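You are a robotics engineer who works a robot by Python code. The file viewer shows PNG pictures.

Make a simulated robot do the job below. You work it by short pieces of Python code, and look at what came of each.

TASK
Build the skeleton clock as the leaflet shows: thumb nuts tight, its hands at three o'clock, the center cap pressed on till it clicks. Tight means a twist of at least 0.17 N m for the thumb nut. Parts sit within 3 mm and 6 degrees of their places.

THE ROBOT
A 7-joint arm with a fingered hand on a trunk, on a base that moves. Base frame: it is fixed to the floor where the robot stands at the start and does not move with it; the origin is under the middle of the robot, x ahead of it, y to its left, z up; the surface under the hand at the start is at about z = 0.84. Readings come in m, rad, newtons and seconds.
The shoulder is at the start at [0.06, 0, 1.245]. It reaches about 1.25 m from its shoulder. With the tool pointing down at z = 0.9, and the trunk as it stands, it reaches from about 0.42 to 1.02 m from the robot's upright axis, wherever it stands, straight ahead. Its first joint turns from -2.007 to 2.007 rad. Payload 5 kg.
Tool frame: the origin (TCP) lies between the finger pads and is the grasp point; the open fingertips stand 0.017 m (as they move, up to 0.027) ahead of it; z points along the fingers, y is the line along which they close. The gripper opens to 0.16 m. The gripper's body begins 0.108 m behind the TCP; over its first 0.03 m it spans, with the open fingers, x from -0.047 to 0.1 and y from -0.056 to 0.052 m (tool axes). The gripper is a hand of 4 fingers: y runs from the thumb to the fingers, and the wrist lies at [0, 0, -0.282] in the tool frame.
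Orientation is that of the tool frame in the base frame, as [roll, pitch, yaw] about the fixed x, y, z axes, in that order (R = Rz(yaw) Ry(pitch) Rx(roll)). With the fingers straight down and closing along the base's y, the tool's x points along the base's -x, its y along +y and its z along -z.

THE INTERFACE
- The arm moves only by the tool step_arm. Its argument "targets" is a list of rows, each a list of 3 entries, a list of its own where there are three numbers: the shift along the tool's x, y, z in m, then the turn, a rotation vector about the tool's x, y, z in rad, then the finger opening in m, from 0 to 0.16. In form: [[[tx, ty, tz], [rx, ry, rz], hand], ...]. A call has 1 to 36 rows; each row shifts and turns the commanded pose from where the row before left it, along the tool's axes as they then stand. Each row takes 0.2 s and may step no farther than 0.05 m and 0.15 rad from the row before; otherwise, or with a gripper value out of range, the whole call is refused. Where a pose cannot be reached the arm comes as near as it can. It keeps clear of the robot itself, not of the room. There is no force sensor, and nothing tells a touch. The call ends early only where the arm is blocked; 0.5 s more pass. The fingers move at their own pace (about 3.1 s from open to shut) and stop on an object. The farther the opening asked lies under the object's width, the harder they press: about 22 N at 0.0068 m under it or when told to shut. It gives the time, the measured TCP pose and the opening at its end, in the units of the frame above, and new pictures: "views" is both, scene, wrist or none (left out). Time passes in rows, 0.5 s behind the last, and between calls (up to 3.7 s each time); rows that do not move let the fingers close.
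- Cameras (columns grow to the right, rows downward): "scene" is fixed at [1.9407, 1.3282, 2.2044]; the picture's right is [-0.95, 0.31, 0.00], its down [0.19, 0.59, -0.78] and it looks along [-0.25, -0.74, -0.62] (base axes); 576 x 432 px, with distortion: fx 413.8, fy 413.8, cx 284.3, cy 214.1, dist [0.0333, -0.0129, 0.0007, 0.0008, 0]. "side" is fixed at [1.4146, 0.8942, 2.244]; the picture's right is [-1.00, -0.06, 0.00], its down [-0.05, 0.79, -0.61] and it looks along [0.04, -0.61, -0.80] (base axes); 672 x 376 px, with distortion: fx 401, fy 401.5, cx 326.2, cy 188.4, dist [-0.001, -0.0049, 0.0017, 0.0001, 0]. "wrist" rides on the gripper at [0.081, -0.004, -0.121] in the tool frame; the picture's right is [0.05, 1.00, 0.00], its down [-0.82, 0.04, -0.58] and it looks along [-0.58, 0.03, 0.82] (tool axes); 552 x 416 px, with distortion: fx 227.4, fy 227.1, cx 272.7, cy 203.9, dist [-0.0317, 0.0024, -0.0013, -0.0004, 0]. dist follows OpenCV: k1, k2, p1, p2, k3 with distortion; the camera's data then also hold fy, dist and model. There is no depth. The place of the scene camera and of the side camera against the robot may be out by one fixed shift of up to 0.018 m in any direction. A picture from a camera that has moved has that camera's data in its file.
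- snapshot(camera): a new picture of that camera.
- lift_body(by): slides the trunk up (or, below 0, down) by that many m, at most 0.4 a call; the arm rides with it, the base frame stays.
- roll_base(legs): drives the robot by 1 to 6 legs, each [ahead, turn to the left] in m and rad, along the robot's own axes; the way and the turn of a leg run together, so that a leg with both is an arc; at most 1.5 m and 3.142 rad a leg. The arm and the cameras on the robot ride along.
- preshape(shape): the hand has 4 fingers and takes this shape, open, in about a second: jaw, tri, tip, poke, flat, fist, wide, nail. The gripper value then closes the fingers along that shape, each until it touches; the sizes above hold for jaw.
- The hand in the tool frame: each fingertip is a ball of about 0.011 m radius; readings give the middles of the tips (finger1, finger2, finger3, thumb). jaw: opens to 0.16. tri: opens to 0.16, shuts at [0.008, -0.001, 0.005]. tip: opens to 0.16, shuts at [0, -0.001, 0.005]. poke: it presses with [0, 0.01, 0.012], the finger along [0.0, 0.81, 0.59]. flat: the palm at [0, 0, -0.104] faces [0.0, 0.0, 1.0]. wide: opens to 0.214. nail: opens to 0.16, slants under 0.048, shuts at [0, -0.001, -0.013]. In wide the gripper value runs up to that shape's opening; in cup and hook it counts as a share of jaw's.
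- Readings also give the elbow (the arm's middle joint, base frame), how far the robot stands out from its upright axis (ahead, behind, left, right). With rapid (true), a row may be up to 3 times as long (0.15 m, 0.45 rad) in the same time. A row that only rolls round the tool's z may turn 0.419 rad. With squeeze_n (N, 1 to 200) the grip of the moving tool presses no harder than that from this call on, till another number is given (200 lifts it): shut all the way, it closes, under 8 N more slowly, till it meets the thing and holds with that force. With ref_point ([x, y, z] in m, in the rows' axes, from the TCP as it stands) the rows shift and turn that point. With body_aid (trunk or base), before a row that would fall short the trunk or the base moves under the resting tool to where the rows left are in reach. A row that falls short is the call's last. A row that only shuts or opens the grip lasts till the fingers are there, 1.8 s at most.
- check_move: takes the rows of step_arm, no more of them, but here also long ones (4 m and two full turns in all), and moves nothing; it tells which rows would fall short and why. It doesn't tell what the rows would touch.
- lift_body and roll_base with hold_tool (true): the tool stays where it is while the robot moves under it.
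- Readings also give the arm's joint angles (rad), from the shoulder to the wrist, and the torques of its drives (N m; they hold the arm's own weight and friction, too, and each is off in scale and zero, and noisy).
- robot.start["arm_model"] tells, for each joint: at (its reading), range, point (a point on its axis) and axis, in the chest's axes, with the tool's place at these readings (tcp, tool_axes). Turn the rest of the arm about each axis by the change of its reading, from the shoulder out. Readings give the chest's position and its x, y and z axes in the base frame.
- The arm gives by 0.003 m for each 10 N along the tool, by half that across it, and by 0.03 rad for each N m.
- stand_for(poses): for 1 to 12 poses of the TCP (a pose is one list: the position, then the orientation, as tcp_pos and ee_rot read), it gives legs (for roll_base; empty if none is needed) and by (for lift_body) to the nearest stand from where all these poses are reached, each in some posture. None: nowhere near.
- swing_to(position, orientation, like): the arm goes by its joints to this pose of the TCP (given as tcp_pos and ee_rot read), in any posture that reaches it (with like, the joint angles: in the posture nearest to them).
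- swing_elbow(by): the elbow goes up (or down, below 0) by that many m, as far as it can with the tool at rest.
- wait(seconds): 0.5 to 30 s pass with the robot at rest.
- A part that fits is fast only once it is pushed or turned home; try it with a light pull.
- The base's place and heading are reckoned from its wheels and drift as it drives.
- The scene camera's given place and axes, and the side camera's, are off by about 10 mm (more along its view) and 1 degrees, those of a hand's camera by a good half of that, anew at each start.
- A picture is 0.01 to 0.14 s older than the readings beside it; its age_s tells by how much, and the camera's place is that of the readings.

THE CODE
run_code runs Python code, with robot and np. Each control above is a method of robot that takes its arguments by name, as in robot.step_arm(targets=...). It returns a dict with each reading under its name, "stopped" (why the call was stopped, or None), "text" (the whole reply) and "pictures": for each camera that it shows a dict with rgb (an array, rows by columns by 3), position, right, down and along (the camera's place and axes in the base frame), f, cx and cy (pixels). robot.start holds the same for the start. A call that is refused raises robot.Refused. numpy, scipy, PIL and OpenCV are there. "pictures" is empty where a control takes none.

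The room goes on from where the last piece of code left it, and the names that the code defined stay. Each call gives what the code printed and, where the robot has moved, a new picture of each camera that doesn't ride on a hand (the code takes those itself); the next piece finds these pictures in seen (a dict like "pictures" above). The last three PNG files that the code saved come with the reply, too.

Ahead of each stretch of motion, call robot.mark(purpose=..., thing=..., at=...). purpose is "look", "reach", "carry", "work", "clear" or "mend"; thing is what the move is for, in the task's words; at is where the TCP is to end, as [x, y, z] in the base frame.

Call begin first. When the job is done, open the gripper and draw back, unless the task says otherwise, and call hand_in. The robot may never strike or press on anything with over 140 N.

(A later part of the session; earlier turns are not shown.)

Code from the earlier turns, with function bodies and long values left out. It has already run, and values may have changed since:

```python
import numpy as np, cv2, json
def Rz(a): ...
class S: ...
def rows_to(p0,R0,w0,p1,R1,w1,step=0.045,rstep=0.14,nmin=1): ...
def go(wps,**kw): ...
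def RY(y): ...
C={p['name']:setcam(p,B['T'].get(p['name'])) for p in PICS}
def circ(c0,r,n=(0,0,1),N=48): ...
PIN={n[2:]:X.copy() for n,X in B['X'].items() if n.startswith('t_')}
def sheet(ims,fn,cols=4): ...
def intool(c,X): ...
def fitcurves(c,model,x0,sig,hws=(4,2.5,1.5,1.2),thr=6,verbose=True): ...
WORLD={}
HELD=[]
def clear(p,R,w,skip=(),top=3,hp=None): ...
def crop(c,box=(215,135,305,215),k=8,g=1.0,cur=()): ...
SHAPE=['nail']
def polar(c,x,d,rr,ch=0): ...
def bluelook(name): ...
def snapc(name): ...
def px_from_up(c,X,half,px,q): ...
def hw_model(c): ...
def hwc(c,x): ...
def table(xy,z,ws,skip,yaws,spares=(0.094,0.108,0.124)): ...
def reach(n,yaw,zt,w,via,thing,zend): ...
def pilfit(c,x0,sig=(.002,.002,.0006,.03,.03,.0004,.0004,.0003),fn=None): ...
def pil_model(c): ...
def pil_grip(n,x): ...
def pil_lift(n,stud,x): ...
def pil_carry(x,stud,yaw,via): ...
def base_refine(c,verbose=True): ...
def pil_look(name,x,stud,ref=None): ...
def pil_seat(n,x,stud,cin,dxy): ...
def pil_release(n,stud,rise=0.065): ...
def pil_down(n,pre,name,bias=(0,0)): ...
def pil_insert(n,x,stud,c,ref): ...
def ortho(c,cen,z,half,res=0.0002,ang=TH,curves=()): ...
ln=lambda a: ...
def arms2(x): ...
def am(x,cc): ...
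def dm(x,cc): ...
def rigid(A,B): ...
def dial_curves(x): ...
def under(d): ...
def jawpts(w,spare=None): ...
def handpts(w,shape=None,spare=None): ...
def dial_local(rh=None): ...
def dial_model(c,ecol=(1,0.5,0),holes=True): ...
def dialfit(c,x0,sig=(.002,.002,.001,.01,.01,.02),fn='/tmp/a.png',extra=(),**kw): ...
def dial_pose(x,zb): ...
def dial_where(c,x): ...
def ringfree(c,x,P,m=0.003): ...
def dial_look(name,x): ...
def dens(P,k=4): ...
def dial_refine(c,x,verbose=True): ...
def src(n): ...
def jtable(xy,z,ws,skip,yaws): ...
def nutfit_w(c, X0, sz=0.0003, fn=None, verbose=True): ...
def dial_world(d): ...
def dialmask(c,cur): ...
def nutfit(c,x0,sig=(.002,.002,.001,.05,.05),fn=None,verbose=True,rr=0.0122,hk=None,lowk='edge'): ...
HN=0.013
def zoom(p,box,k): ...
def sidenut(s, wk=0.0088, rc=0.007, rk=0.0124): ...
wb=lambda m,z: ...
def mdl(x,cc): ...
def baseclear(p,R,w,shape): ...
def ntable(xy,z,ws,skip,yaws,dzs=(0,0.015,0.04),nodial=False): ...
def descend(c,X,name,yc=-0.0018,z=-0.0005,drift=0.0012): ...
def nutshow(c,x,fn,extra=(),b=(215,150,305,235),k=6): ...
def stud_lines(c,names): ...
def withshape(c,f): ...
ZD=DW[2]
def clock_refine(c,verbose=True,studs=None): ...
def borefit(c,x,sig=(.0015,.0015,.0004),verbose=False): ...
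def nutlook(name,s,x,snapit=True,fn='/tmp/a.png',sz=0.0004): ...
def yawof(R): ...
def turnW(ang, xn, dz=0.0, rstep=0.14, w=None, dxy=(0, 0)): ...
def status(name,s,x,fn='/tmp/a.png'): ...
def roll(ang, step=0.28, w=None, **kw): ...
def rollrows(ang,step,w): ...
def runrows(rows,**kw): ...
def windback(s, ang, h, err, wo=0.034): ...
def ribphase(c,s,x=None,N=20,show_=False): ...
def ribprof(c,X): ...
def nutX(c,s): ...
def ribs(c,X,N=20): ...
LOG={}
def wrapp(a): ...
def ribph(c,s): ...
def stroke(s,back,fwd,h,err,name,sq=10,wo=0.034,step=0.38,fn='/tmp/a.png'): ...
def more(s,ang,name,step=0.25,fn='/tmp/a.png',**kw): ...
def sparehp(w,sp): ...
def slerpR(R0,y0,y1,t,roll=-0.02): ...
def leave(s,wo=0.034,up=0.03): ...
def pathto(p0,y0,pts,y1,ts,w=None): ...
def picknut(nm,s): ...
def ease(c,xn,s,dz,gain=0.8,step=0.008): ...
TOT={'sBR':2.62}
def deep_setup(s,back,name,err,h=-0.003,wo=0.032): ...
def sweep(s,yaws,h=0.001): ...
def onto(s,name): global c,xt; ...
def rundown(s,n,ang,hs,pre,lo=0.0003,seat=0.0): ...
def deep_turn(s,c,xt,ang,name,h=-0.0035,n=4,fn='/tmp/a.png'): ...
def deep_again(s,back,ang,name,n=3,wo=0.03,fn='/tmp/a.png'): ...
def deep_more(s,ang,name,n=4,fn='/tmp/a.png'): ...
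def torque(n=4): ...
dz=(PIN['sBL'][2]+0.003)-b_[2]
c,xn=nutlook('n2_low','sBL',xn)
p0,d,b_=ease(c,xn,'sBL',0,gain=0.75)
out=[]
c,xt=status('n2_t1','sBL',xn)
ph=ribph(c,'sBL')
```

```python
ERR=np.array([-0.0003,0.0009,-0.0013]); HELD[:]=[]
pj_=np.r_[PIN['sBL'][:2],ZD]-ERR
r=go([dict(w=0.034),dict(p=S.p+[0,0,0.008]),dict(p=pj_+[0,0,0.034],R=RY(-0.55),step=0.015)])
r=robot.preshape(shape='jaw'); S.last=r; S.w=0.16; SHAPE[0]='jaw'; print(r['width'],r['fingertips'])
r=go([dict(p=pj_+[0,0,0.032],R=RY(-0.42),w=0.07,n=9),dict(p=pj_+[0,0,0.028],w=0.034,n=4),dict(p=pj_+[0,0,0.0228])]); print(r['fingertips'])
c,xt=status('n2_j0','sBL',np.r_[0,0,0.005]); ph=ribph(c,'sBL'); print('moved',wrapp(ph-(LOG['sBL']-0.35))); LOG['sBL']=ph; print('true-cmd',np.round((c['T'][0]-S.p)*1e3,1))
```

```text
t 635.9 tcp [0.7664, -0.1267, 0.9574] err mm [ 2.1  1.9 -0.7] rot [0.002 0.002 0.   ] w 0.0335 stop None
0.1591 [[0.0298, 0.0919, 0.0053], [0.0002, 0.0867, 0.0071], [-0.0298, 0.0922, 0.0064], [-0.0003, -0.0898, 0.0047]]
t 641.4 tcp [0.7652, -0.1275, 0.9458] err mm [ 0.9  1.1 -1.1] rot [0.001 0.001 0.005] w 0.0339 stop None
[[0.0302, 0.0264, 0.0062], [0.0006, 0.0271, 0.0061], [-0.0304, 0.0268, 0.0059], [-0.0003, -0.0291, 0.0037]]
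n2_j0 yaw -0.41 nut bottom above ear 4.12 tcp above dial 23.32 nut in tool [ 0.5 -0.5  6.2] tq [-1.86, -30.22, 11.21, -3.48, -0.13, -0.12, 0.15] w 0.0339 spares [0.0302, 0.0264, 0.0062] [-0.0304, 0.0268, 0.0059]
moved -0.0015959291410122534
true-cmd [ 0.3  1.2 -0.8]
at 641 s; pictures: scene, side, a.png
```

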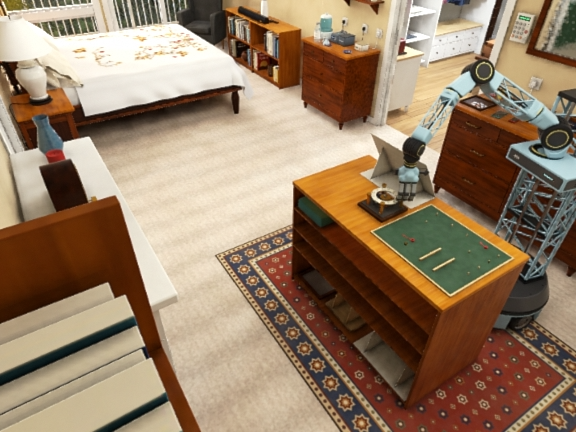

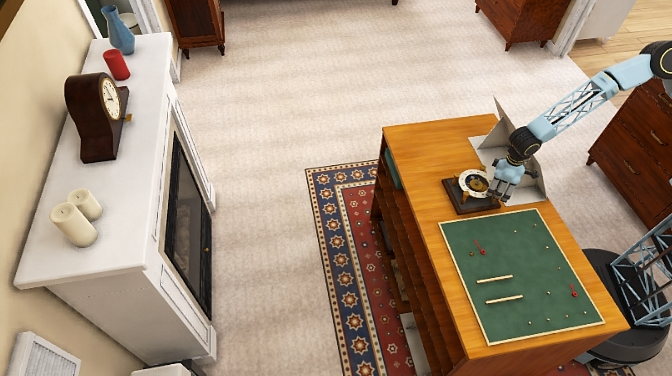

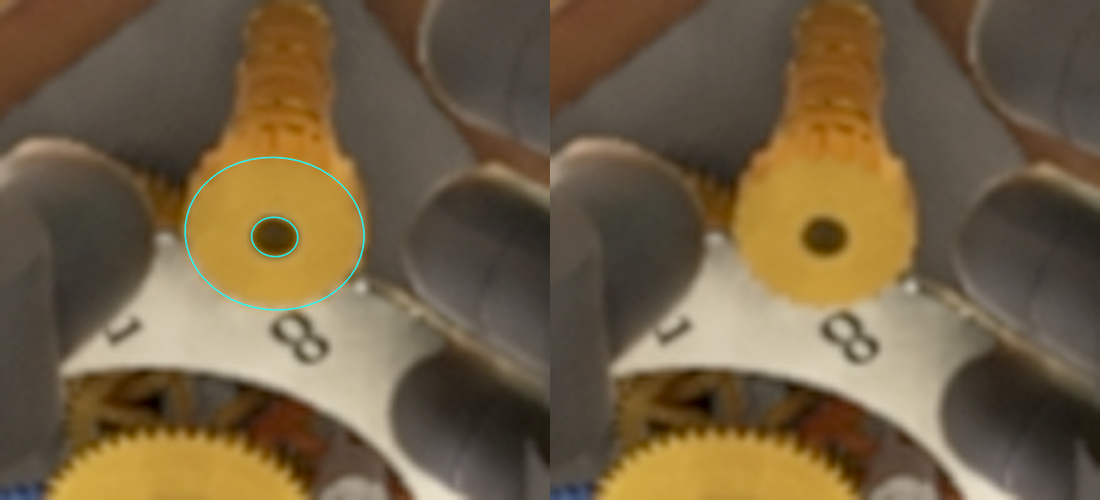

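```python
WJ=0.018
rows=[[[0,0,0],[0,0,0],WJ]]+rollrows(4.66,0.34,WJ)
print(robot.check_move(targets=rows)['text'])
r=runrows(rows,squeeze_n=9); TOT['sBL']+=4.66; print(r['fingertips'],r["joints allow a turn about the tool's z of"],r['elbow'])
c,xt=status('n2_j1','sBL',np.r_[0,0,0.006]); ph=ribph(c,'sBL'); print('slip',wrapp(ph-LOG['sBL'])); LOG['sBL']=ph; print('true-cmd',np.round((c['T'][0]-S.p)*1e3,1))
```

```text
every row is in reach
fingertips at the last pose, as now bent (base frame): [[0.729, -0.146, 0.94], [0.739, -0.118, 0.94], [0.75, -0.09, 0.94], [0.792, -0.138, 0.941]]
t 645.7 tcp [0.7648, -0.1278, 0.9461] err mm [ 0.5  0.8 -0.8] rot [0.006 0.002 0.001] w 0.0188 stop None
[[0.0299, 0.0194, 0.0067], [0.0001, 0.0218, 0.0074], [-0.0299, 0.0168, 0.0058], [-0.0002, -0.0223, 0.0041]] [0.349, -6.283] [0.4682, 0.0155, 1.5384]
n2_j1 yaw 1.2 nut bottom above ear 3.1 tcp above dial 23.84 nut in tool [-0.5  1.2  7.7] tq [-2.77, -30.5, -5.66, -4.29, 0.14, 0.09, 0.07] w 0.0188 spares [0.0299, 0.0194, 0.0067] [-0.0299, 0.0168, 0.0058]
slip -0.01437233278201433
true-cmd [ 0.9 -0.2 -0.3]
at 646 s; pictures: scene, side, a.png
```

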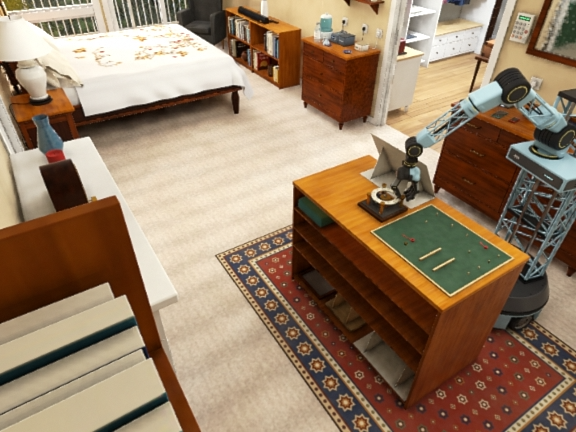

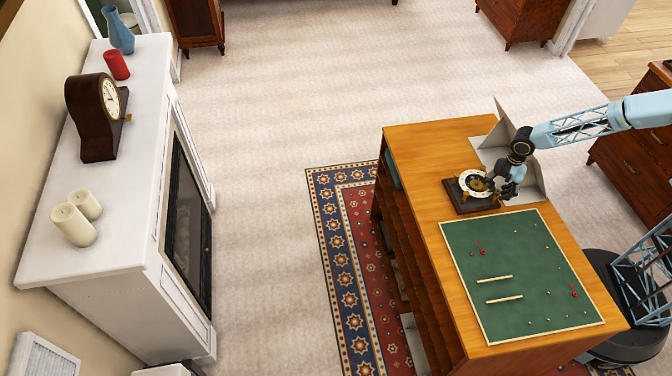

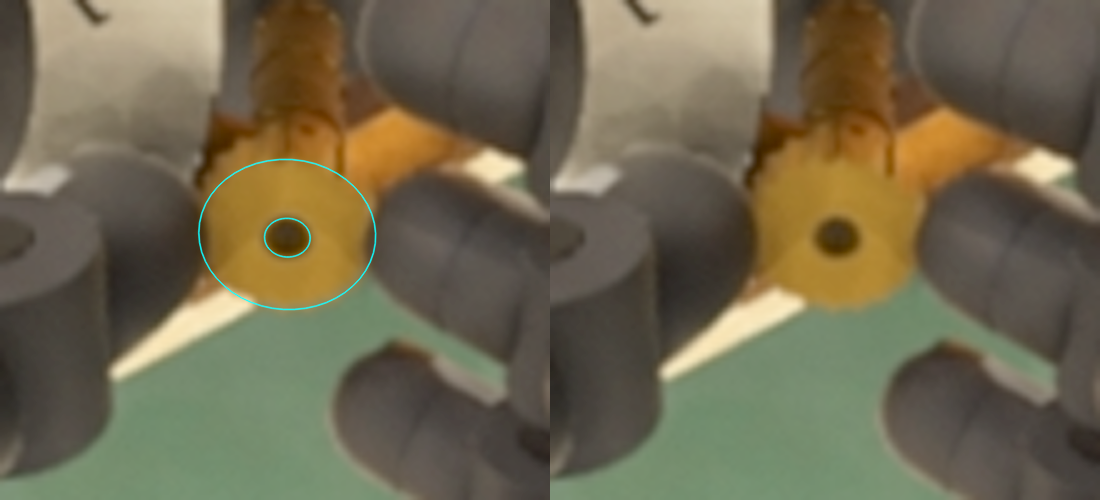

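```python
def jstroke(back,fwd,dz,name,sq=9,fn='/tmp/a.png',s='sBL',step=0.39):
    rows=[[[0,0,0],[0,0,0],0.033]]+([[[0,0,dz],[0,0,0],0.033]] if dz else [])+rollrows(-back,0.41,0.033)+[[[0,0,0],[0,0,0],WJ]]+rollrows(fwd,step,WJ)
    r=runrows(rows,squeeze_n=sq); TOT[s]+=fwd
    c,xt=status(name,s,np.r_[0,0,0.007],fn); ph=ribph(c,s); print('  total',round(TOT[s],1),'slip',round(wrapp(ph-(LOG[s]-back)),3),'true-cmd',np.round((c['T'][0]-S.p)*1e3,1),r['fingertips'][1],r['fingertips'][3]); LOG[s]=ph
    return c,xt
for i,dz in enumerate((0.0012,0.0)):
    c,xt=jstroke(4.66,4.66,dz,f'n2_k{i}',fn=f'/tmp/{"abc"[i]}.png')
    if S.last['stopped'] or S.last['fingertips'][1][1]<0.018 or c['T'][0][2]-ZD<0.0208: break
```

```text
t 653.9 tcp [0.765, -0.1289, 0.9437] err mm [ 0.7 -0.3 -2. ] rot [ 0.001 -0.003  0.   ] w 0.0195 stop None
n2_k0 yaw 1.2 nut bottom above ear 2.19 tcp above dial 21.79 nut in tool [-1.   1.8  6.6] tq [-1.78, -29.56, -8.18, -3.64, -0.57, 0.29, -0.01] w 0.0195 spares [0.0304, 0.0179, 0.0062] [-0.0299, 0.0167, 0.0046]
  total 9.7 slip 0.017 true-cmd [ 1.1 -0.7 -1.1] [0.0004, 0.0223, 0.0057] [0.0003, -0.021, 0.0042]
t 661.7 tcp [0.7637, -0.1277, 0.9457] err mm [-0.6  0.9  0. ] rot [0.004 0.003 0.003] w 0.0202 stop None
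n2_k1 yaw 1.21 nut bottom above ear 1.48 tcp above dial 22.86 nut in tool [-0.9  1.1  8.4] tq [-0.5, -30.68, -8.85, -4.42, -0.46, -0.3, 0.05] w 0.0202 spares [0.0304, 0.0176, 0.0053] [-0.0303, 0.0181, 0.0057]
  total 14.3 slip -0.084 true-cmd [ 0.6 -0.5 -0. ] [0.0004, 0.0223, 0.0057] [-0.0003, -0.022, 0.0035]
at 662 s; pictures: scene, side, a.png, b.png
```

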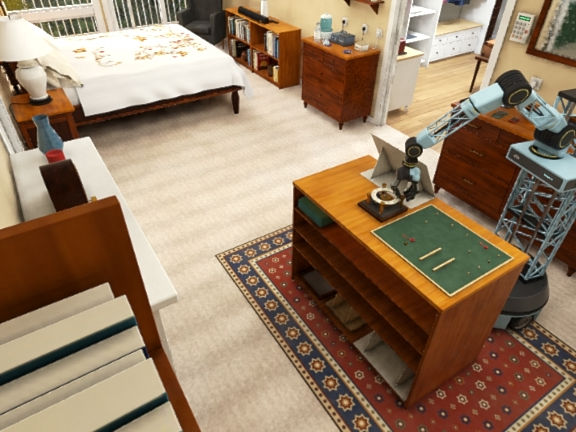

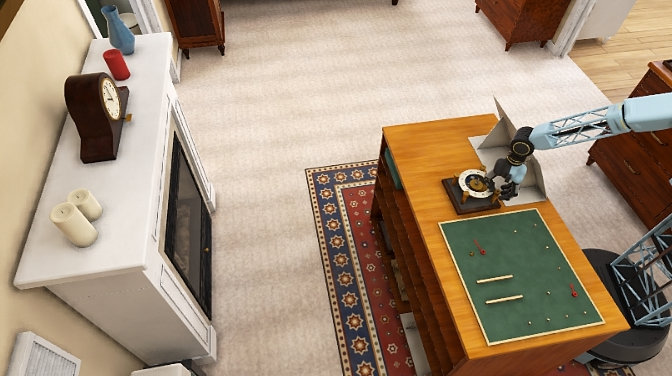

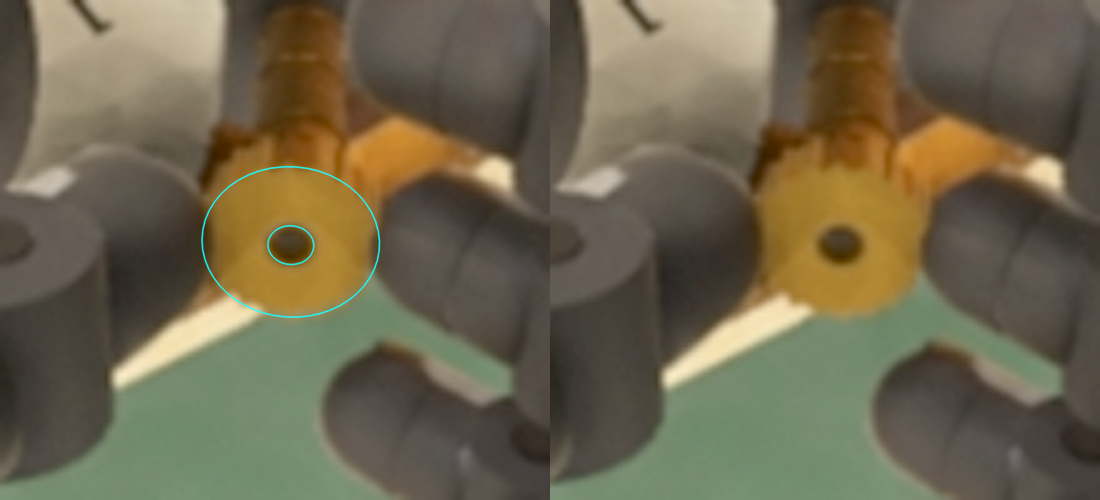

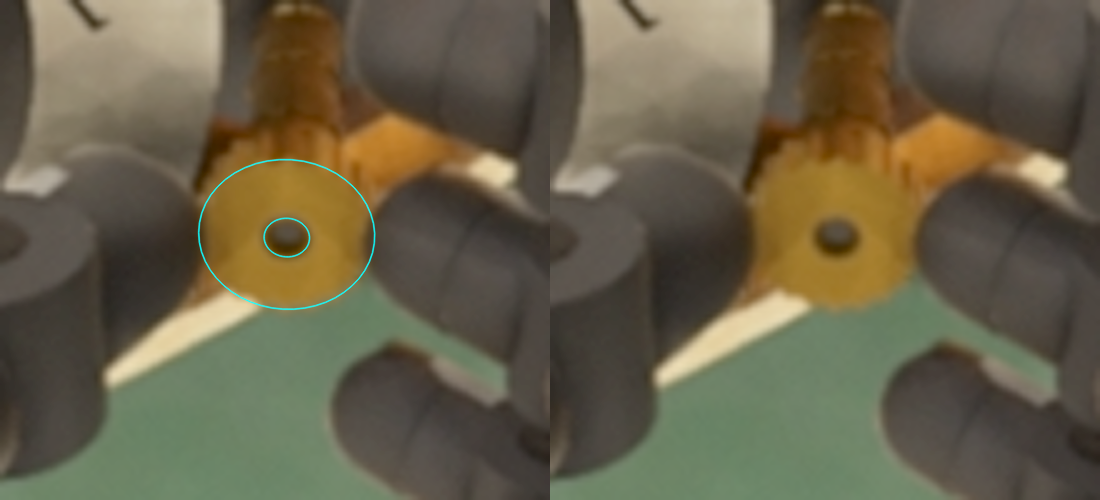

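```python
for i,dz in enumerate((0.0008,0.0)):
    c,xt=jstroke(4.66,4.66,dz,f'n2_l{i}',sq=8,fn=f'/tmp/{"abc"[i]}.png')
    if S.last['stopped'] or S.last['fingertips'][1][1]<0.018 or c['T'][0][2]-ZD<0.0205: break
```

```text
t 669.7 tcp [0.7653, -0.1284, 0.9443] err mm [ 1.   0.2 -0.6] rot [-0.     0.003 -0.001] w 0.0182 stop None
n2_l0 yaw 1.2 nut bottom above ear 1.72 tcp above dial 21.95 nut in tool [-0.5  1.   7.2] tq [-3.63, -29.71, -7.47, -3.57, -0.15, -0.08, -0.01] w 0.0182 spares [0.0302, 0.0189, 0.0059] [-0.03, 0.0177, 0.005]
  total 19.0 slip 0.129 true-cmd [ 0.5 -0.6 -0.2] [-0.0005, 0.0223, 0.0067] [-0.0003, -0.022, 0.0035]
t 677.2 tcp [0.7655, -0.1289, 0.9444] err mm [ 1.2 -0.3 -0.5] rot [-0.002 -0.002 -0.005] w 0.0193 stop None
n2_l1 yaw 1.2 nut bottom above ear 7.51 tcp above dial 21.64 nut in tool [3.3 2.  1.1] tq [-0.07, -28.98, -10.63, -2.43, -0.75, 0.2, 0.09] w 0.0193 spares [0.0301, 0.0192, 0.0058] [-0.0302, 0.0183, 0.0053]
  total 23.6 slip -0.037 true-cmd [ 1.2 -1.2 -0.5] [0.0, 0.023, 0.0066] [0.0004, -0.0214, 0.0037]
at 677 s; pictures: scene, side, a.png, b.png
```

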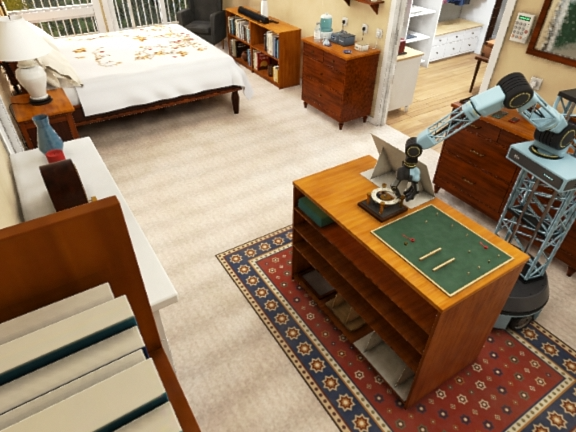

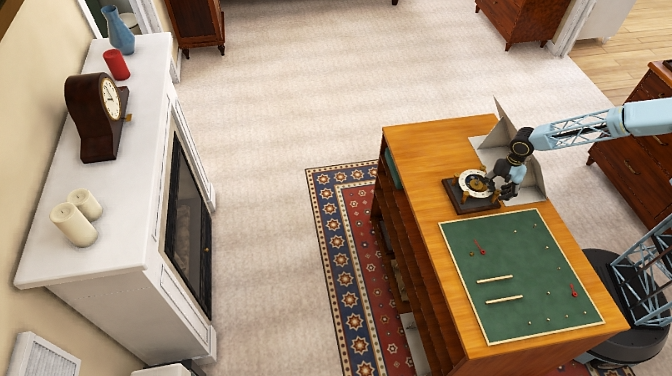

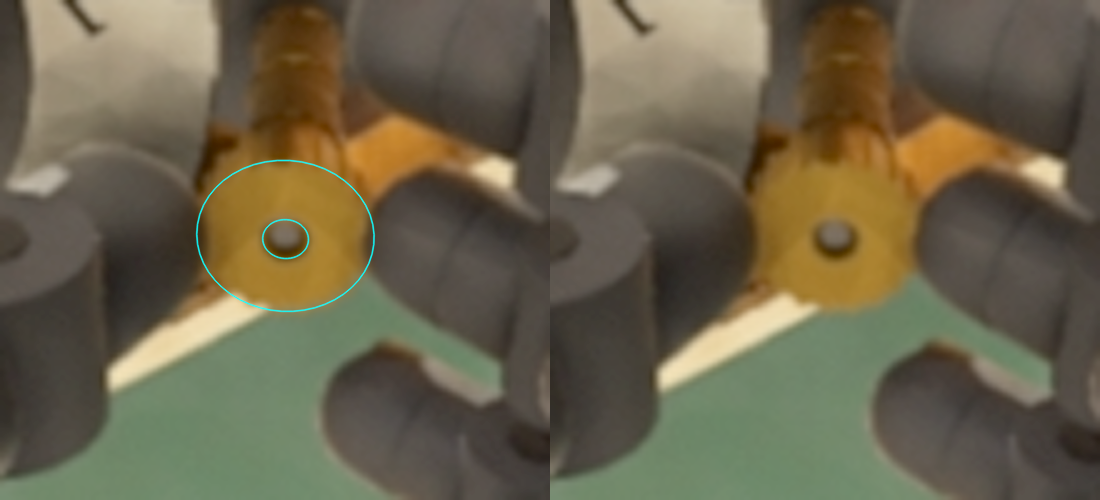

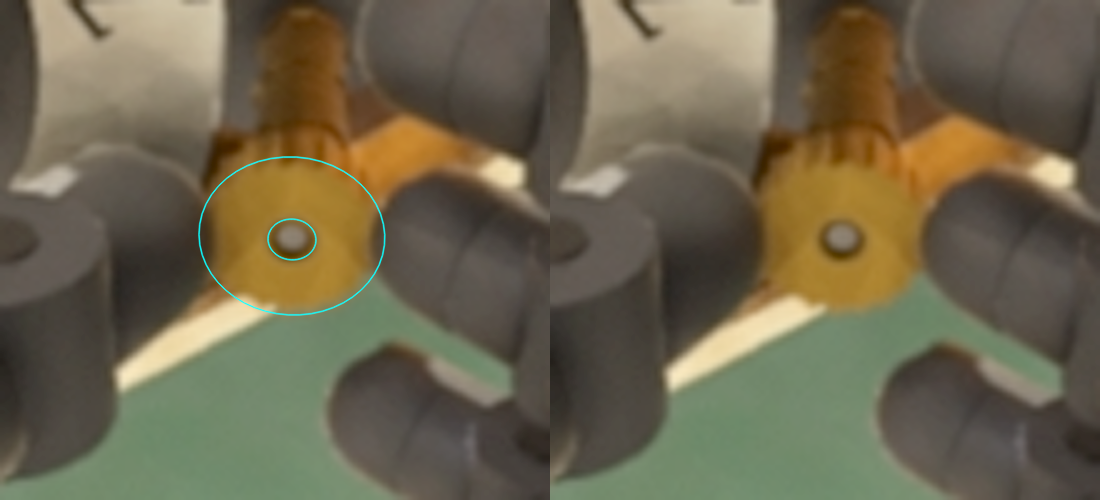

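```python
def nutX(c,s,z0=None):
    m=lambda y:[(circ([PIN[s][0]+y[1],PIN[s][1]+y[2],y[0]],0.00315,(0,0,-1),N=24),(1,1,0.3),None)]
    y=fitcurves(c,m,[ZD+0.0135,0,0],[0.0006,0.0004,0.0004],hws=(2,1.5,1.2),thr=4,verbose=False); return np.r_[PIN[s][:2]+y[1:],y[0]]
def status(name,s,x=None,fn='/tmp/a.png'):
    r=S.last; c=clock_refine(snapc(name),verbose=False); X=nutX(c,s)
    print(name,'yaw',round(yawof(c['T'][1]),2),'nut bottom above ear',round((X[2]-HN-ZD)*1e3,2),'off stud',np.round((X-PIN[s])[:2]*1e3,1),'tcp above dial',round((c['T'][0][2]-ZD)*1e3,2),'nut in tool',np.round(intool(c,X)*1e3,1),'tq',r['joint torques'],'w',r['width'],'spares',r['fingertips'][0],r['fingertips'][2])
    b=(205,140,315,240); sheet([crop(c,b,5,1.4,[circ(X,0.0122),circ(X,0.00315)]),crop(c,b,5,1.4)],fn,2); return c,intool(c,X)
LOG['sBL']=ribph(clock_refine(C['n2_l1'],verbose=False),'sBL')
c,xt=jstroke(4.66,3.2,0.0003,'n2_m0',sq=12,step=0.32); torque(3)
```

```text
t 684.7 tcp [0.765, -0.1269, 0.9439] err mm [ 0.7  1.7 -0.7] rot [0.001 0.002 0.001] w 0.0194 stop None
n2_m0 yaw 2.66 nut bottom above ear 0.69 off stud [ 0.2 -0. ] tcp above dial 21.63 nut in tool [-1.4  1.1  7.9] tq [-1.57, -29.74, -4.81, -3.61, -0.48, -0.28, -0.06] w 0.0194 spares [0.0304, 0.0181, 0.0048] [-0.0304, 0.0169, 0.0053]
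  total 26.8 slip -0.019 true-cmd [ 1.7  1.2 -0.2] [-0.0004, 0.0219, 0.0066] [-0.0004, -0.0212, 0.0031]
raw twist 0.01 [0.03, 0.01, -0.01] w 0.0198
at 686 s; pictures: scene, side, a.png
```

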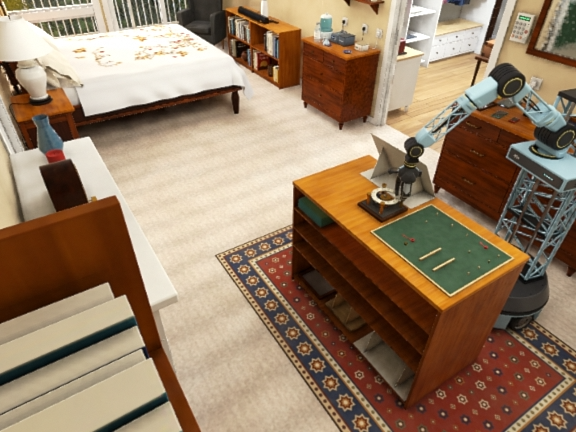

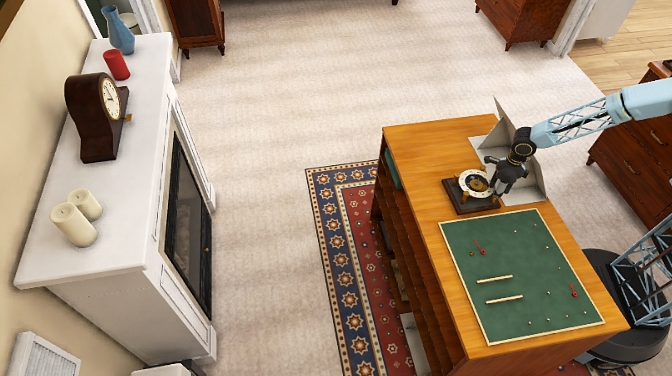

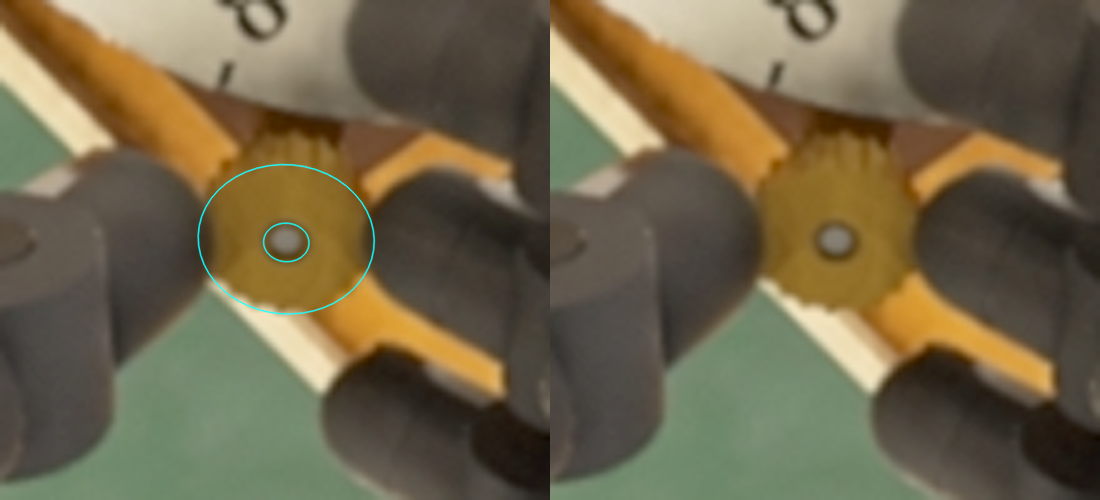

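```python
for i in range(5):
    r=runrows(rollrows(0.28,0.14,WJ)); TOT['sBL']+=0.28
    c,xt=status(f'n2_m1{i}','sBL',fn=f'/tmp/{"abc"[i%3]}.png'); ph=ribph(c,'sBL'); sl=wrapp(ph-LOG['sBL']); LOG['sBL']=ph; print('slip',round(sl,3))
    if abs(sl)>0.04: torque(3); break
```

```text
t 687.2 tcp [0.7649, -0.1271, 0.9436] err mm [ 0.6  1.5 -1. ] rot [-0.003  0.     0.006] w 0.0198 stop None
n2_m10 yaw 2.39 nut bottom above ear 0.59 off stud [ 0.5 -0.1] tcp above dial 21.29 nut in tool [-1.   1.   7.7] tq [-2.52, -29.59, -5.37, -4.11, -0.15, -0.1, 0.07] w 0.0198 spares [0.0303, 0.0181, 0.0053] [-0.0299, 0.0175, 0.0057]
slip 0.075
raw twist 0.033 [-0.01, 0.06, 0.05] w 0.0189
at 689 s; pictures: scene, side, a.png
```

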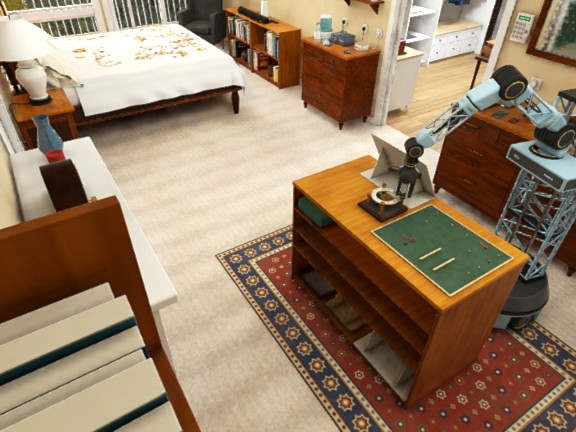

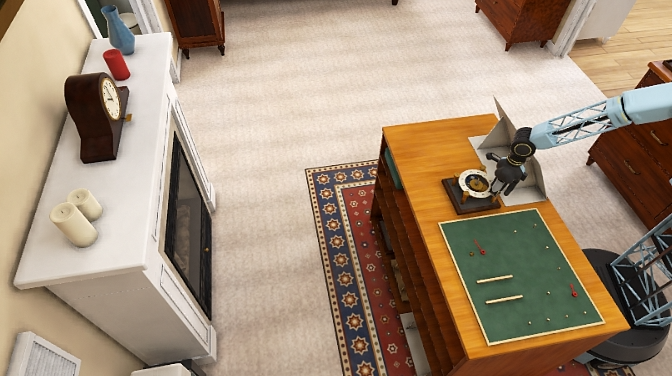

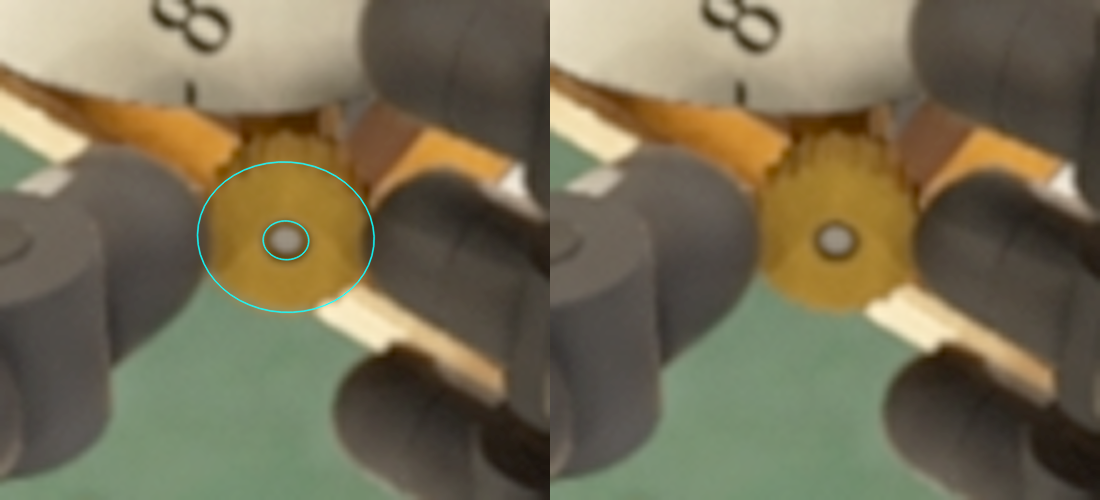

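```python
WJ=0.013
r=runrows([[[0,0,0],[0,0,0],WJ]],squeeze_n=200)
for i in range(4):
    r=runrows(rollrows(0.27,0.135,WJ)); TOT['sBL']+=0.27
    c,xt=status(f'n2_m2{i}','sBL',fn=f'/tmp/{"abc"[i%3]}.png'); ph=ribph(c,'sBL'); sl=wrapp(ph-LOG['sBL']); LOG['sBL']=ph; print('slip',round(sl,3),ribs(c,nutX(c,'sBL')),r['fingertips'][1],r['fingertips'][3])
    if torque(2)>0.14 or r['fingertips'][1][1]<0.018: break
```

```text
t 689.6 tcp [0.7651, -0.1268, 0.9447] err mm [0.8 1.8 0.1] rot [-0.001 -0.     0.009] w 0.0156 stop None
t 690.6 tcp [0.765, -0.1283, 0.9439] err mm [ 0.7  0.3 -0.7] rot [0.005 0.001 0.009] w 0.0169 stop None
n2_m20 yaw 2.12 nut bottom above ear 0.61 off stud [ 0.2 -0.2] tcp above dial 22.0 nut in tool [-1.2  1.4  8.4] tq [-2.5, -30.22, -6.2, -3.7, -0.18, 0.14, 0.06] w 0.0169 spares [0.0301, 0.0151, 0.0046] [-0.03, 0.0134, 0.0052]
slip 0.094 [(0.142, 1.6), (0.115, 3.96)] [0.0003, 0.0211, 0.007] [-0.0004, -0.0213, 0.0039]
raw twist 0.09 [0.09, 0.09] w 0.0159
t 692.6 tcp [0.764, -0.1279, 0.9455] err mm [-0.3  0.7  0.9] rot [-0.001  0.     0.007] w 0.0158 stop None
n2_m21 yaw 1.85 nut bottom above ear 0.63 off stud [ 0.1 -0.2] tcp above dial 22.83 nut in tool [-1.3  1.5  9.2] tq [-2.09, -29.1, -7.11, -3.39, -0.13, 0.11, 0.2] w 0.0158 spares [0.0298, 0.0151, 0.0053] [-0.0301, 0.0133, 0.0051]
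slip 0.085 [(-0.101, 1.02), (-0.112, 3.01)] [-0.0004, 0.0207, 0.0064] [0.0003, -0.0211, 0.0044]
raw twist 0.255 [0.29, 0.22] w 0.0158
at 694 s; pictures: scene, side, a.png, b.png
```

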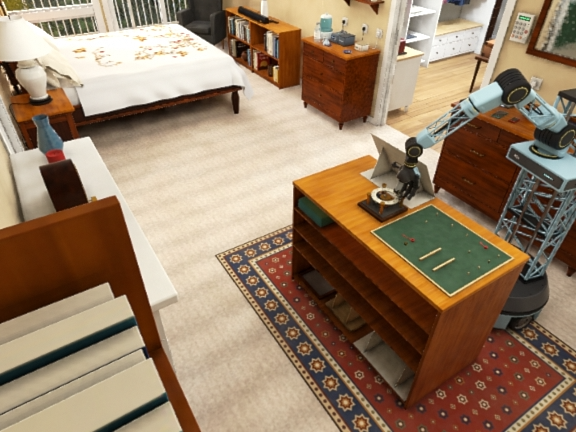

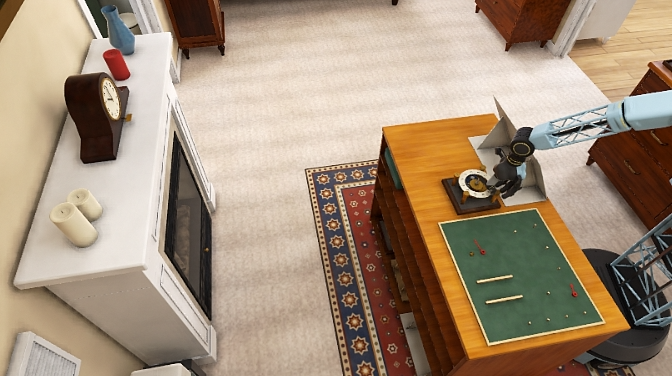

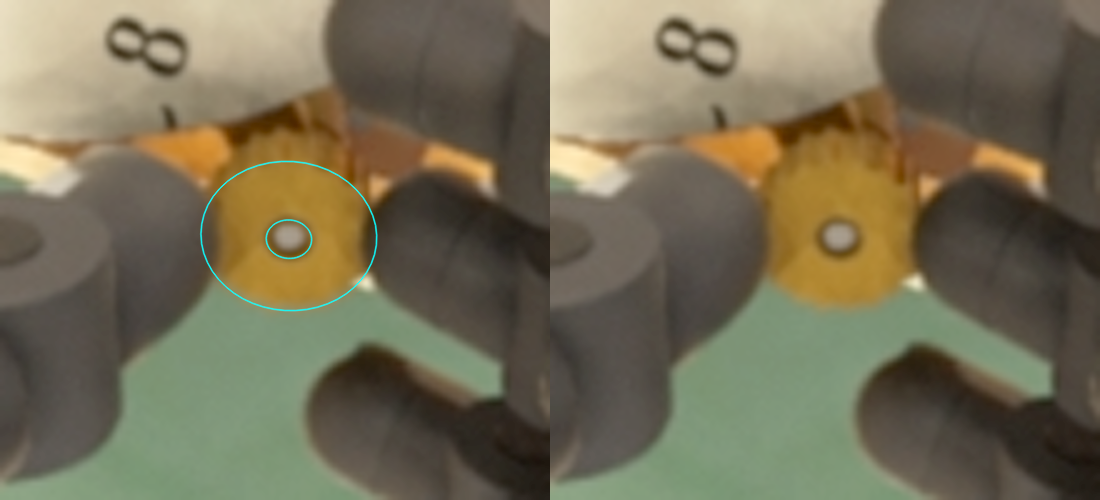

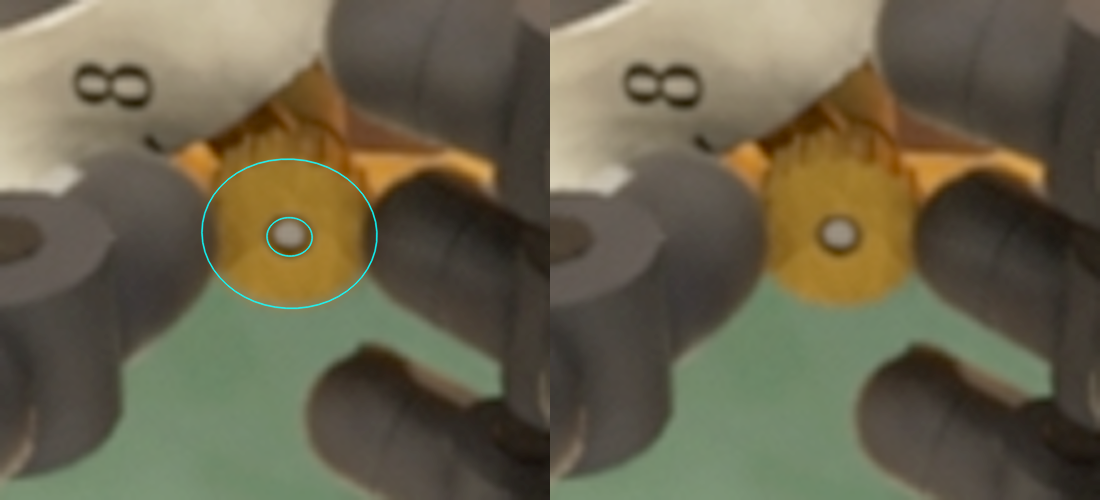

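```python
for i in range(3):
    r=runrows(rollrows(0.16,0.055,WJ)); TOT['sBL']+=0.16
    c,xt=status(f'n2_m3{i}','sBL',fn=f'/tmp/{"abc"[i%3]}.png'); ph=ribph(c,'sBL'); sl=wrapp(ph-LOG['sBL']); LOG['sBL']=ph; print('slip',round(sl,3),ribs(c,nutX(c,'sBL')),r['fingertips'][1],r['fingertips'][3])
    tq=torque(4)
    if tq>0.31 or abs(sl)>0.12 or r['fingertips'][1][1]<0.018: break
```

```text
t 694.6 tcp [0.7637, -0.1278, 0.9457] err mm [-0.6  0.8  1.1] rot [ 0.001 -0.001  0.009] w 0.0158 stop None
n2_m30 yaw 1.69 nut bottom above ear 0.69 off stud [ 0.1 -0.1] tcp above dial 23.08 nut in tool [-1.   1.2  9.4] tq [-1.18, -28.13, -8.01, -2.66, -0.27, 0.05, -0.03] w 0.0158 spares [0.0298, 0.0151, 0.0053] [-0.0301, 0.0133, 0.0051]
slip 0.135 [(0.033, 1.43), (0.02, 1.94)] [-0.0004, 0.0207, 0.0064] [0.0003, -0.0211, 0.0044]
raw twist 0.143 [0.17, 0.14, 0.2, 0.06] w 0.0158
at 697 s; pictures: scene, side, a.png
```

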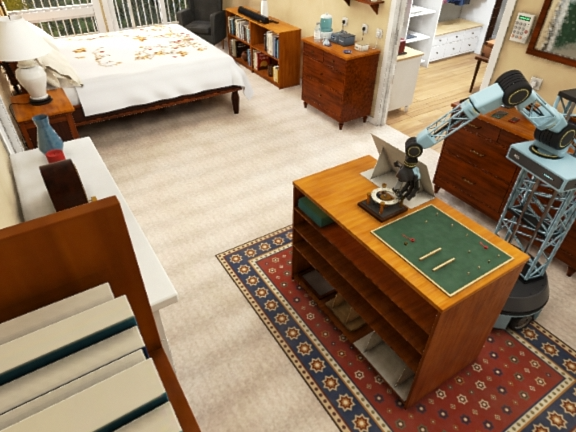

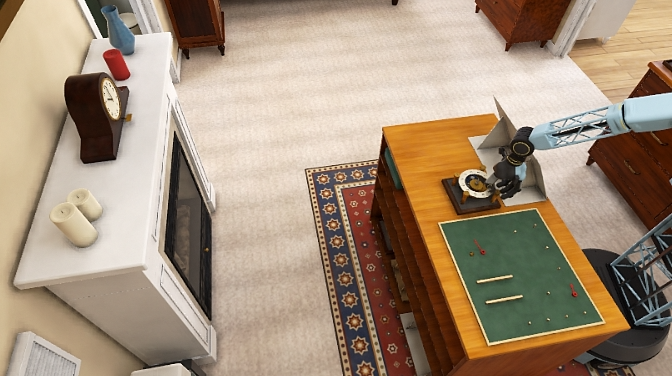

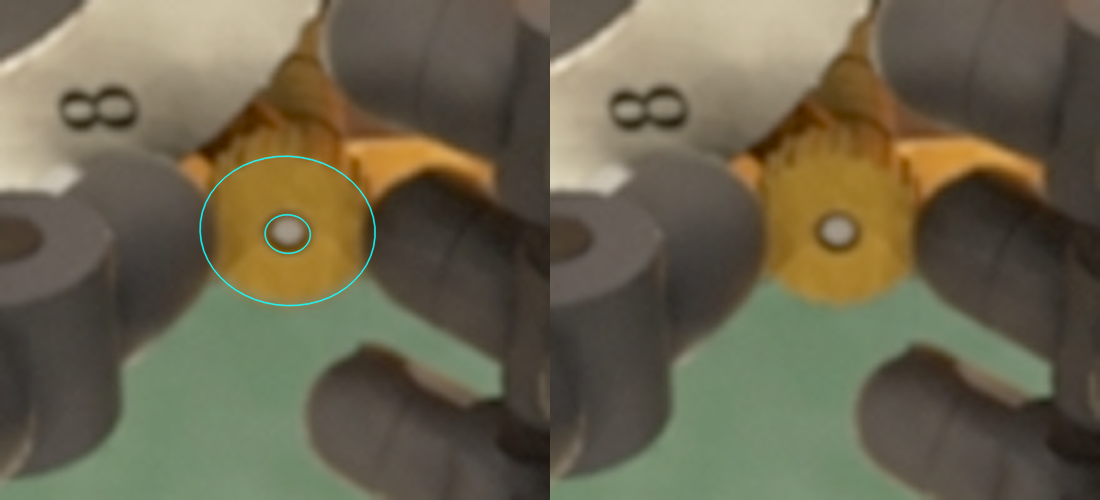

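```python
y0=yawof(S.R)-2*np.pi; back=-0.62-y0; print(y0,back)
ERR=np.array([0.0003,0.0012,-0.0008]); pj_=np.r_[PIN['sBL'][:2],ZD]-ERR
R1=S.R@Rz(-back)
rows=[[[0,0,0],[0,0,0],0.033]]+rollrows(-back,0.41,0.033)+rows_to(S.p,R1,0.033,pj_+[0,0,0.034],RY(-0.55),0.033,0.045,0.14,1)
r=runrows(rows)
r=robot.preshape(shape='tip'); S.last=r; S.w=0.16; SHAPE[0]='tip'
for yw in (-0.38,-0.6,-0.78): print(yw,[clear(np.r_[PIN['sBL'][:2],ZD+0.0137],RY(yw),0,skip=['pin_sBL','pil_sBL'],top=2,hp=handpts(w_,spare=sp)) for w_,sp in ((0.031,0.124),(0.02,0.093))])
r=go([dict(p=pj_+[0,0,0.032],R=RY(-0.42),w=0.07,n=9),dict(p=pj_+[0,0,0.027],w=0.032,n=4)]); print(r['fingertips'])
c,xt=status('n2_p0','sBL'); ph=ribph(c,'sBL'); print('moved',wrapp(ph-(LOG['sBL']-(-0.42-y0)))); LOG['sBL']=ph; print('true-cmd',np.round((c['T'][0]-S.p)*1e3,1))
```

```text
-4.6 3.9799999999999995
t 700.6 tcp [0.7653, -0.1284, 0.956] err mm [ 1.6  0.5 -1.6] rot [-0.    -0.001  0.011] w 0.0325 stop None
-0.38 [[(1.5, 'dial', 'th0'), (26.8, 'leaflet', 'cam')], [(1.3, 'dial', 'th0'), (26.8, 'leaflet', 'cam')]]
-0.6 [[(6.7, 'dial', 'th0'), (43.2, 'leaflet', 'palm')], [(2.2, 'dial', 'f20'), (43.2, 'leaflet', 'palm')]]
-0.78 [[(3.7, 'dial', 'f20'), (34.4, 'snut_sTL', 'f30')], [(2.2, 'dial', 'f20'), (27.6, 'snut_sTL', 'f30')]]
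t 704.7 tcp [0.7645, -0.1288, 0.9496] err mm [ 0.8  0.1 -1. ] rot [ 0.002 -0.002  0.005] w 0.034 stop None
[[0.03, 0.1248, -0.0135], [-0.0002, 0.0227, 0.0047], [-0.03, 0.1246, -0.0143], [0.0001, -0.0289, 0.0028]]
n2_p0 yaw -0.41 nut bottom above ear 0.61 off stud [-0.2  0.1] tcp above dial 26.23 nut in tool [-0.2  0.6 12.6] tq [-2.36, -30.6, 8.24, -3.68, -0.16, -0.16, 0.02] w 0.034 spares [0.03, 0.1248, -0.0135] [-0.03, 0.1246, -0.0143]
moved 0.043406704973047994
true-cmd [-0.4  0.8 -1.6]
at 705 s; pictures: scene, side, a.png
```

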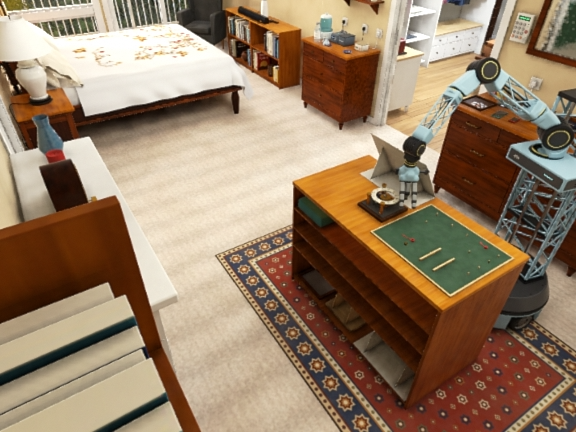

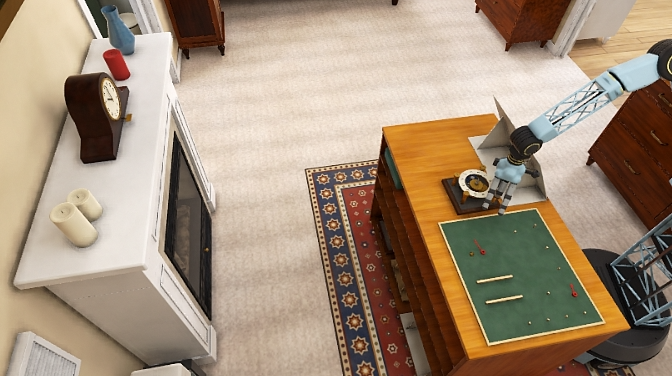

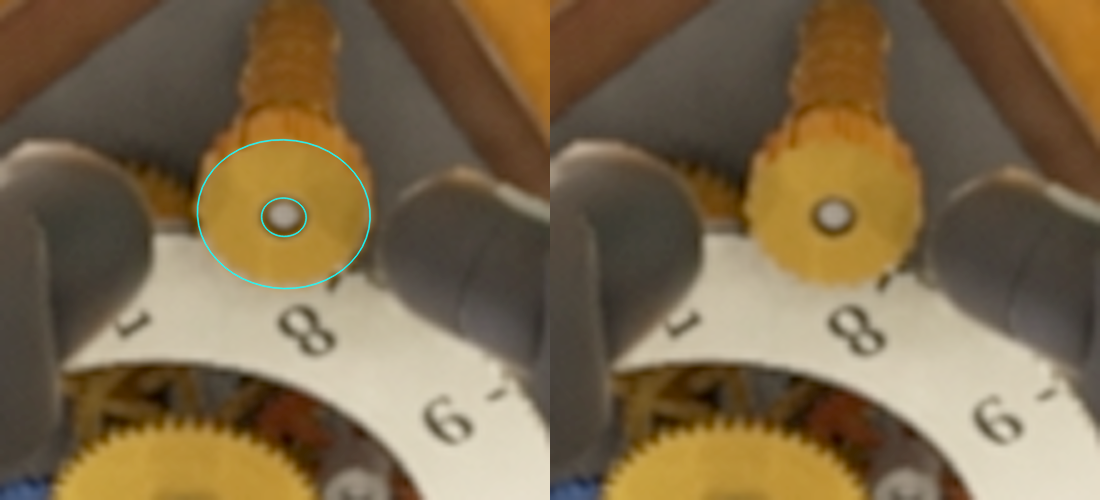

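```python
import inspect
print(S.last['fingertips'],S.p,yawof(S.R))
c,xt=status('bl_t0','sBL',None)
print(WORLD['dial'])
```

```text
[[0.03, 0.1248, -0.0135], [-0.0002, 0.0227, 0.0047], [-0.03, 0.1246, -0.0143], [0.0001, -0.0289, 0.0028]] [ 0.7637 -0.1289  0.9506] -0.41999999999999993
bl_t0 yaw -0.41 nut bottom above ear 0.61 off stud [-0.2  0.1] tcp above dial 26.19 nut in tool [-0.2  0.5 12.6] tq [-2.36, -30.6, 8.24, -3.68, -0.16, -0.16, 0.02] w 0.034 spares [0.03, 0.1248, -0.0135] [-0.03, 0.1246, -0.0143]
[(np.float64(0.8350568807955802), np.float64(-0.17935365993363284), 0.075, np.float64(0.9191718110704146), np.float64(0.9231718110704146)), (np.float64(0.763972265286692), np.float64(-0.1277156698338454), 0.0095, np.float64(0.9191718110704146), np.float64(0.9231718110704146)), (np.float64(0.7980996986627681), np.float64(-0.2587504346808149), 0.0095, np.float64(0.9191718110704146), np.float64(0.9231718110704146)), (np.float64(0.8919507463634638), np.float64(-0.11305457644433642), 0.0095, np.float64(0.9191718110704146), np.float64(0.9231718110704146)), (np.float64(0.9169599767881089), np.float64(-0.20963203314477938), 0.0095, np.float64(0.9191718110704146), np.float64(0.9231718110704146))]
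at 705 s; pictures: a.png
```

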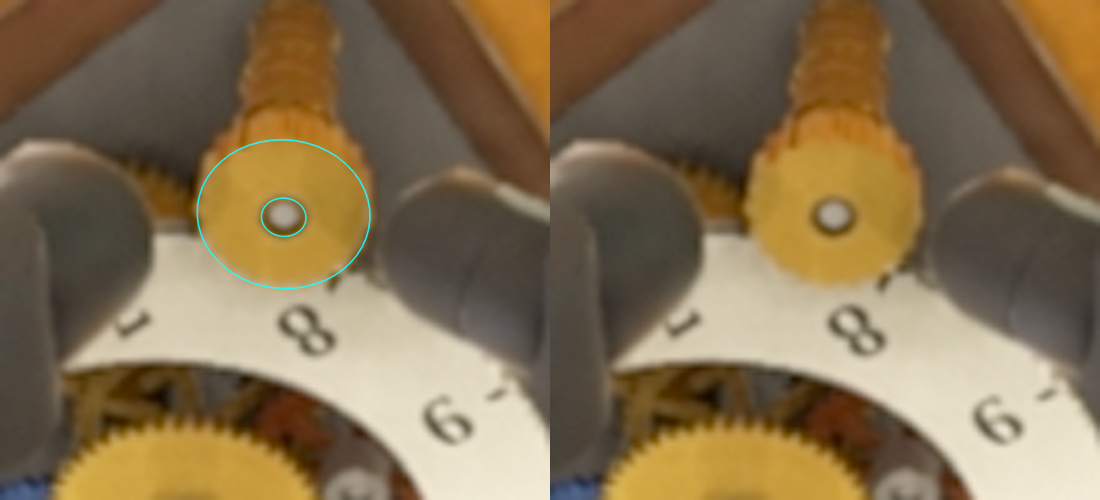

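```python
for yw in (-0.3,-0.42,-0.54,-0.66,-0.78,-0.9,-1.0):
    p=np.r_[PIN['sBL'][:2],ZD+0.0137]
    print(yw,[clear(p,RY(yw),0,skip=['pin_sBL','pil_sBL','snut_sBL'],top=2,hp=handpts(w,spare=0.125)) for w in (0.022,0.032)])
```

```text
-0.3 [[(-0.3, 'dial', 'tnail'), (20.2, 'leaflet', 'cam')], [(-0.3, 'dial', 'tnail'), (20.2, 'leaflet', 'cam')]]
-0.42 [[(2.1, 'dial', 'th0'), (30.1, 'leaflet', 'cam')], [(2.5, 'dial', 'th0'), (30.1, 'leaflet', 'cam')]]
-0.54 [[(3.0, 'dial', 'f20'), (40.2, 'leaflet', 'cam')], [(5.3, 'dial', 'th0'), (40.2, 'leaflet', 'cam')]]
-0.66 [[(3.0, 'dial', 'f20'), (43.2, 'leaflet', 'palm')], [(6.6, 'dial', 'f20'), (43.2, 'leaflet', 'palm')]]
-0.78 [[(3.0, 'dial', 'f20'), (34.4, 'snut_sTL', 'f30')], [(3.8, 'dial', 'f20'), (34.4, 'snut_sTL', 'f30')]]
-0.9 [[(1.1, 'dial', 'f20'), (20.6, 'snut_sTL', 'f30')], [(1.1, 'dial', 'f20'), (20.6, 'snut_sTL', 'f30')]]
-1.0 [[(-0.7, 'dial', 'fnail'), (10.1, 'snut_sTL', 'f30')], [(-1.0, 'dial', 'fnail'), (10.1, 'snut_sTL', 'f30')]]
at 705 s; pictures: none, as the robot has not moved
```

```python
s='sBL'
robot.mark(purpose='work',thing='thumb nut (near left)',at=[float(PIN[s][0]),float(PIN[s][1]),float(ZD+0.0137)])
r=runrows([[[-0.0001,0.002,0.004],[0,0,0],0.032],[[0,0.0003,0.0085],[0,0,0],0.032]]+[[[0,0,0],[0,0,0],0.0]]*3,squeeze_n=200)
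c,xt=status('bl_t1',s,None,'/tmp/a.png'); ph=ribph(c,s); print('ph',ph,'prev',LOG.get(s),r['fingertips']); LOG[s]=ph
```

```text
t 707.4 tcp [0.7651, -0.1257, 0.9374] err mm [ 0.4  1.2 -0.7] rot [ 0.002 -0.003  0.004] w 0.0198 stop None
bl_t1 yaw -0.42 nut bottom above ear 0.6 off stud [-0.3  0.2] tcp above dial 13.57 nut in tool [ 0.8 -2.1 -0. ] tq [-2.31, -31.12, 9.19, -3.06, 0.06, 0.06, -0.07] w 0.0198 spares [0.0294, 0.1067, -0.0015] [-0.0303, 0.101, 0.002]
ph -0.017373950240287574 prev -0.02795610044688355 [[0.0294, 0.1067, -0.0015], [-0.0001, 0.0171, 0.0061], [-0.0303, 0.101, 0.002], [-0.0002, -0.0247, 0.0043]]
at 707 s; pictures: scene, side, a.png
```

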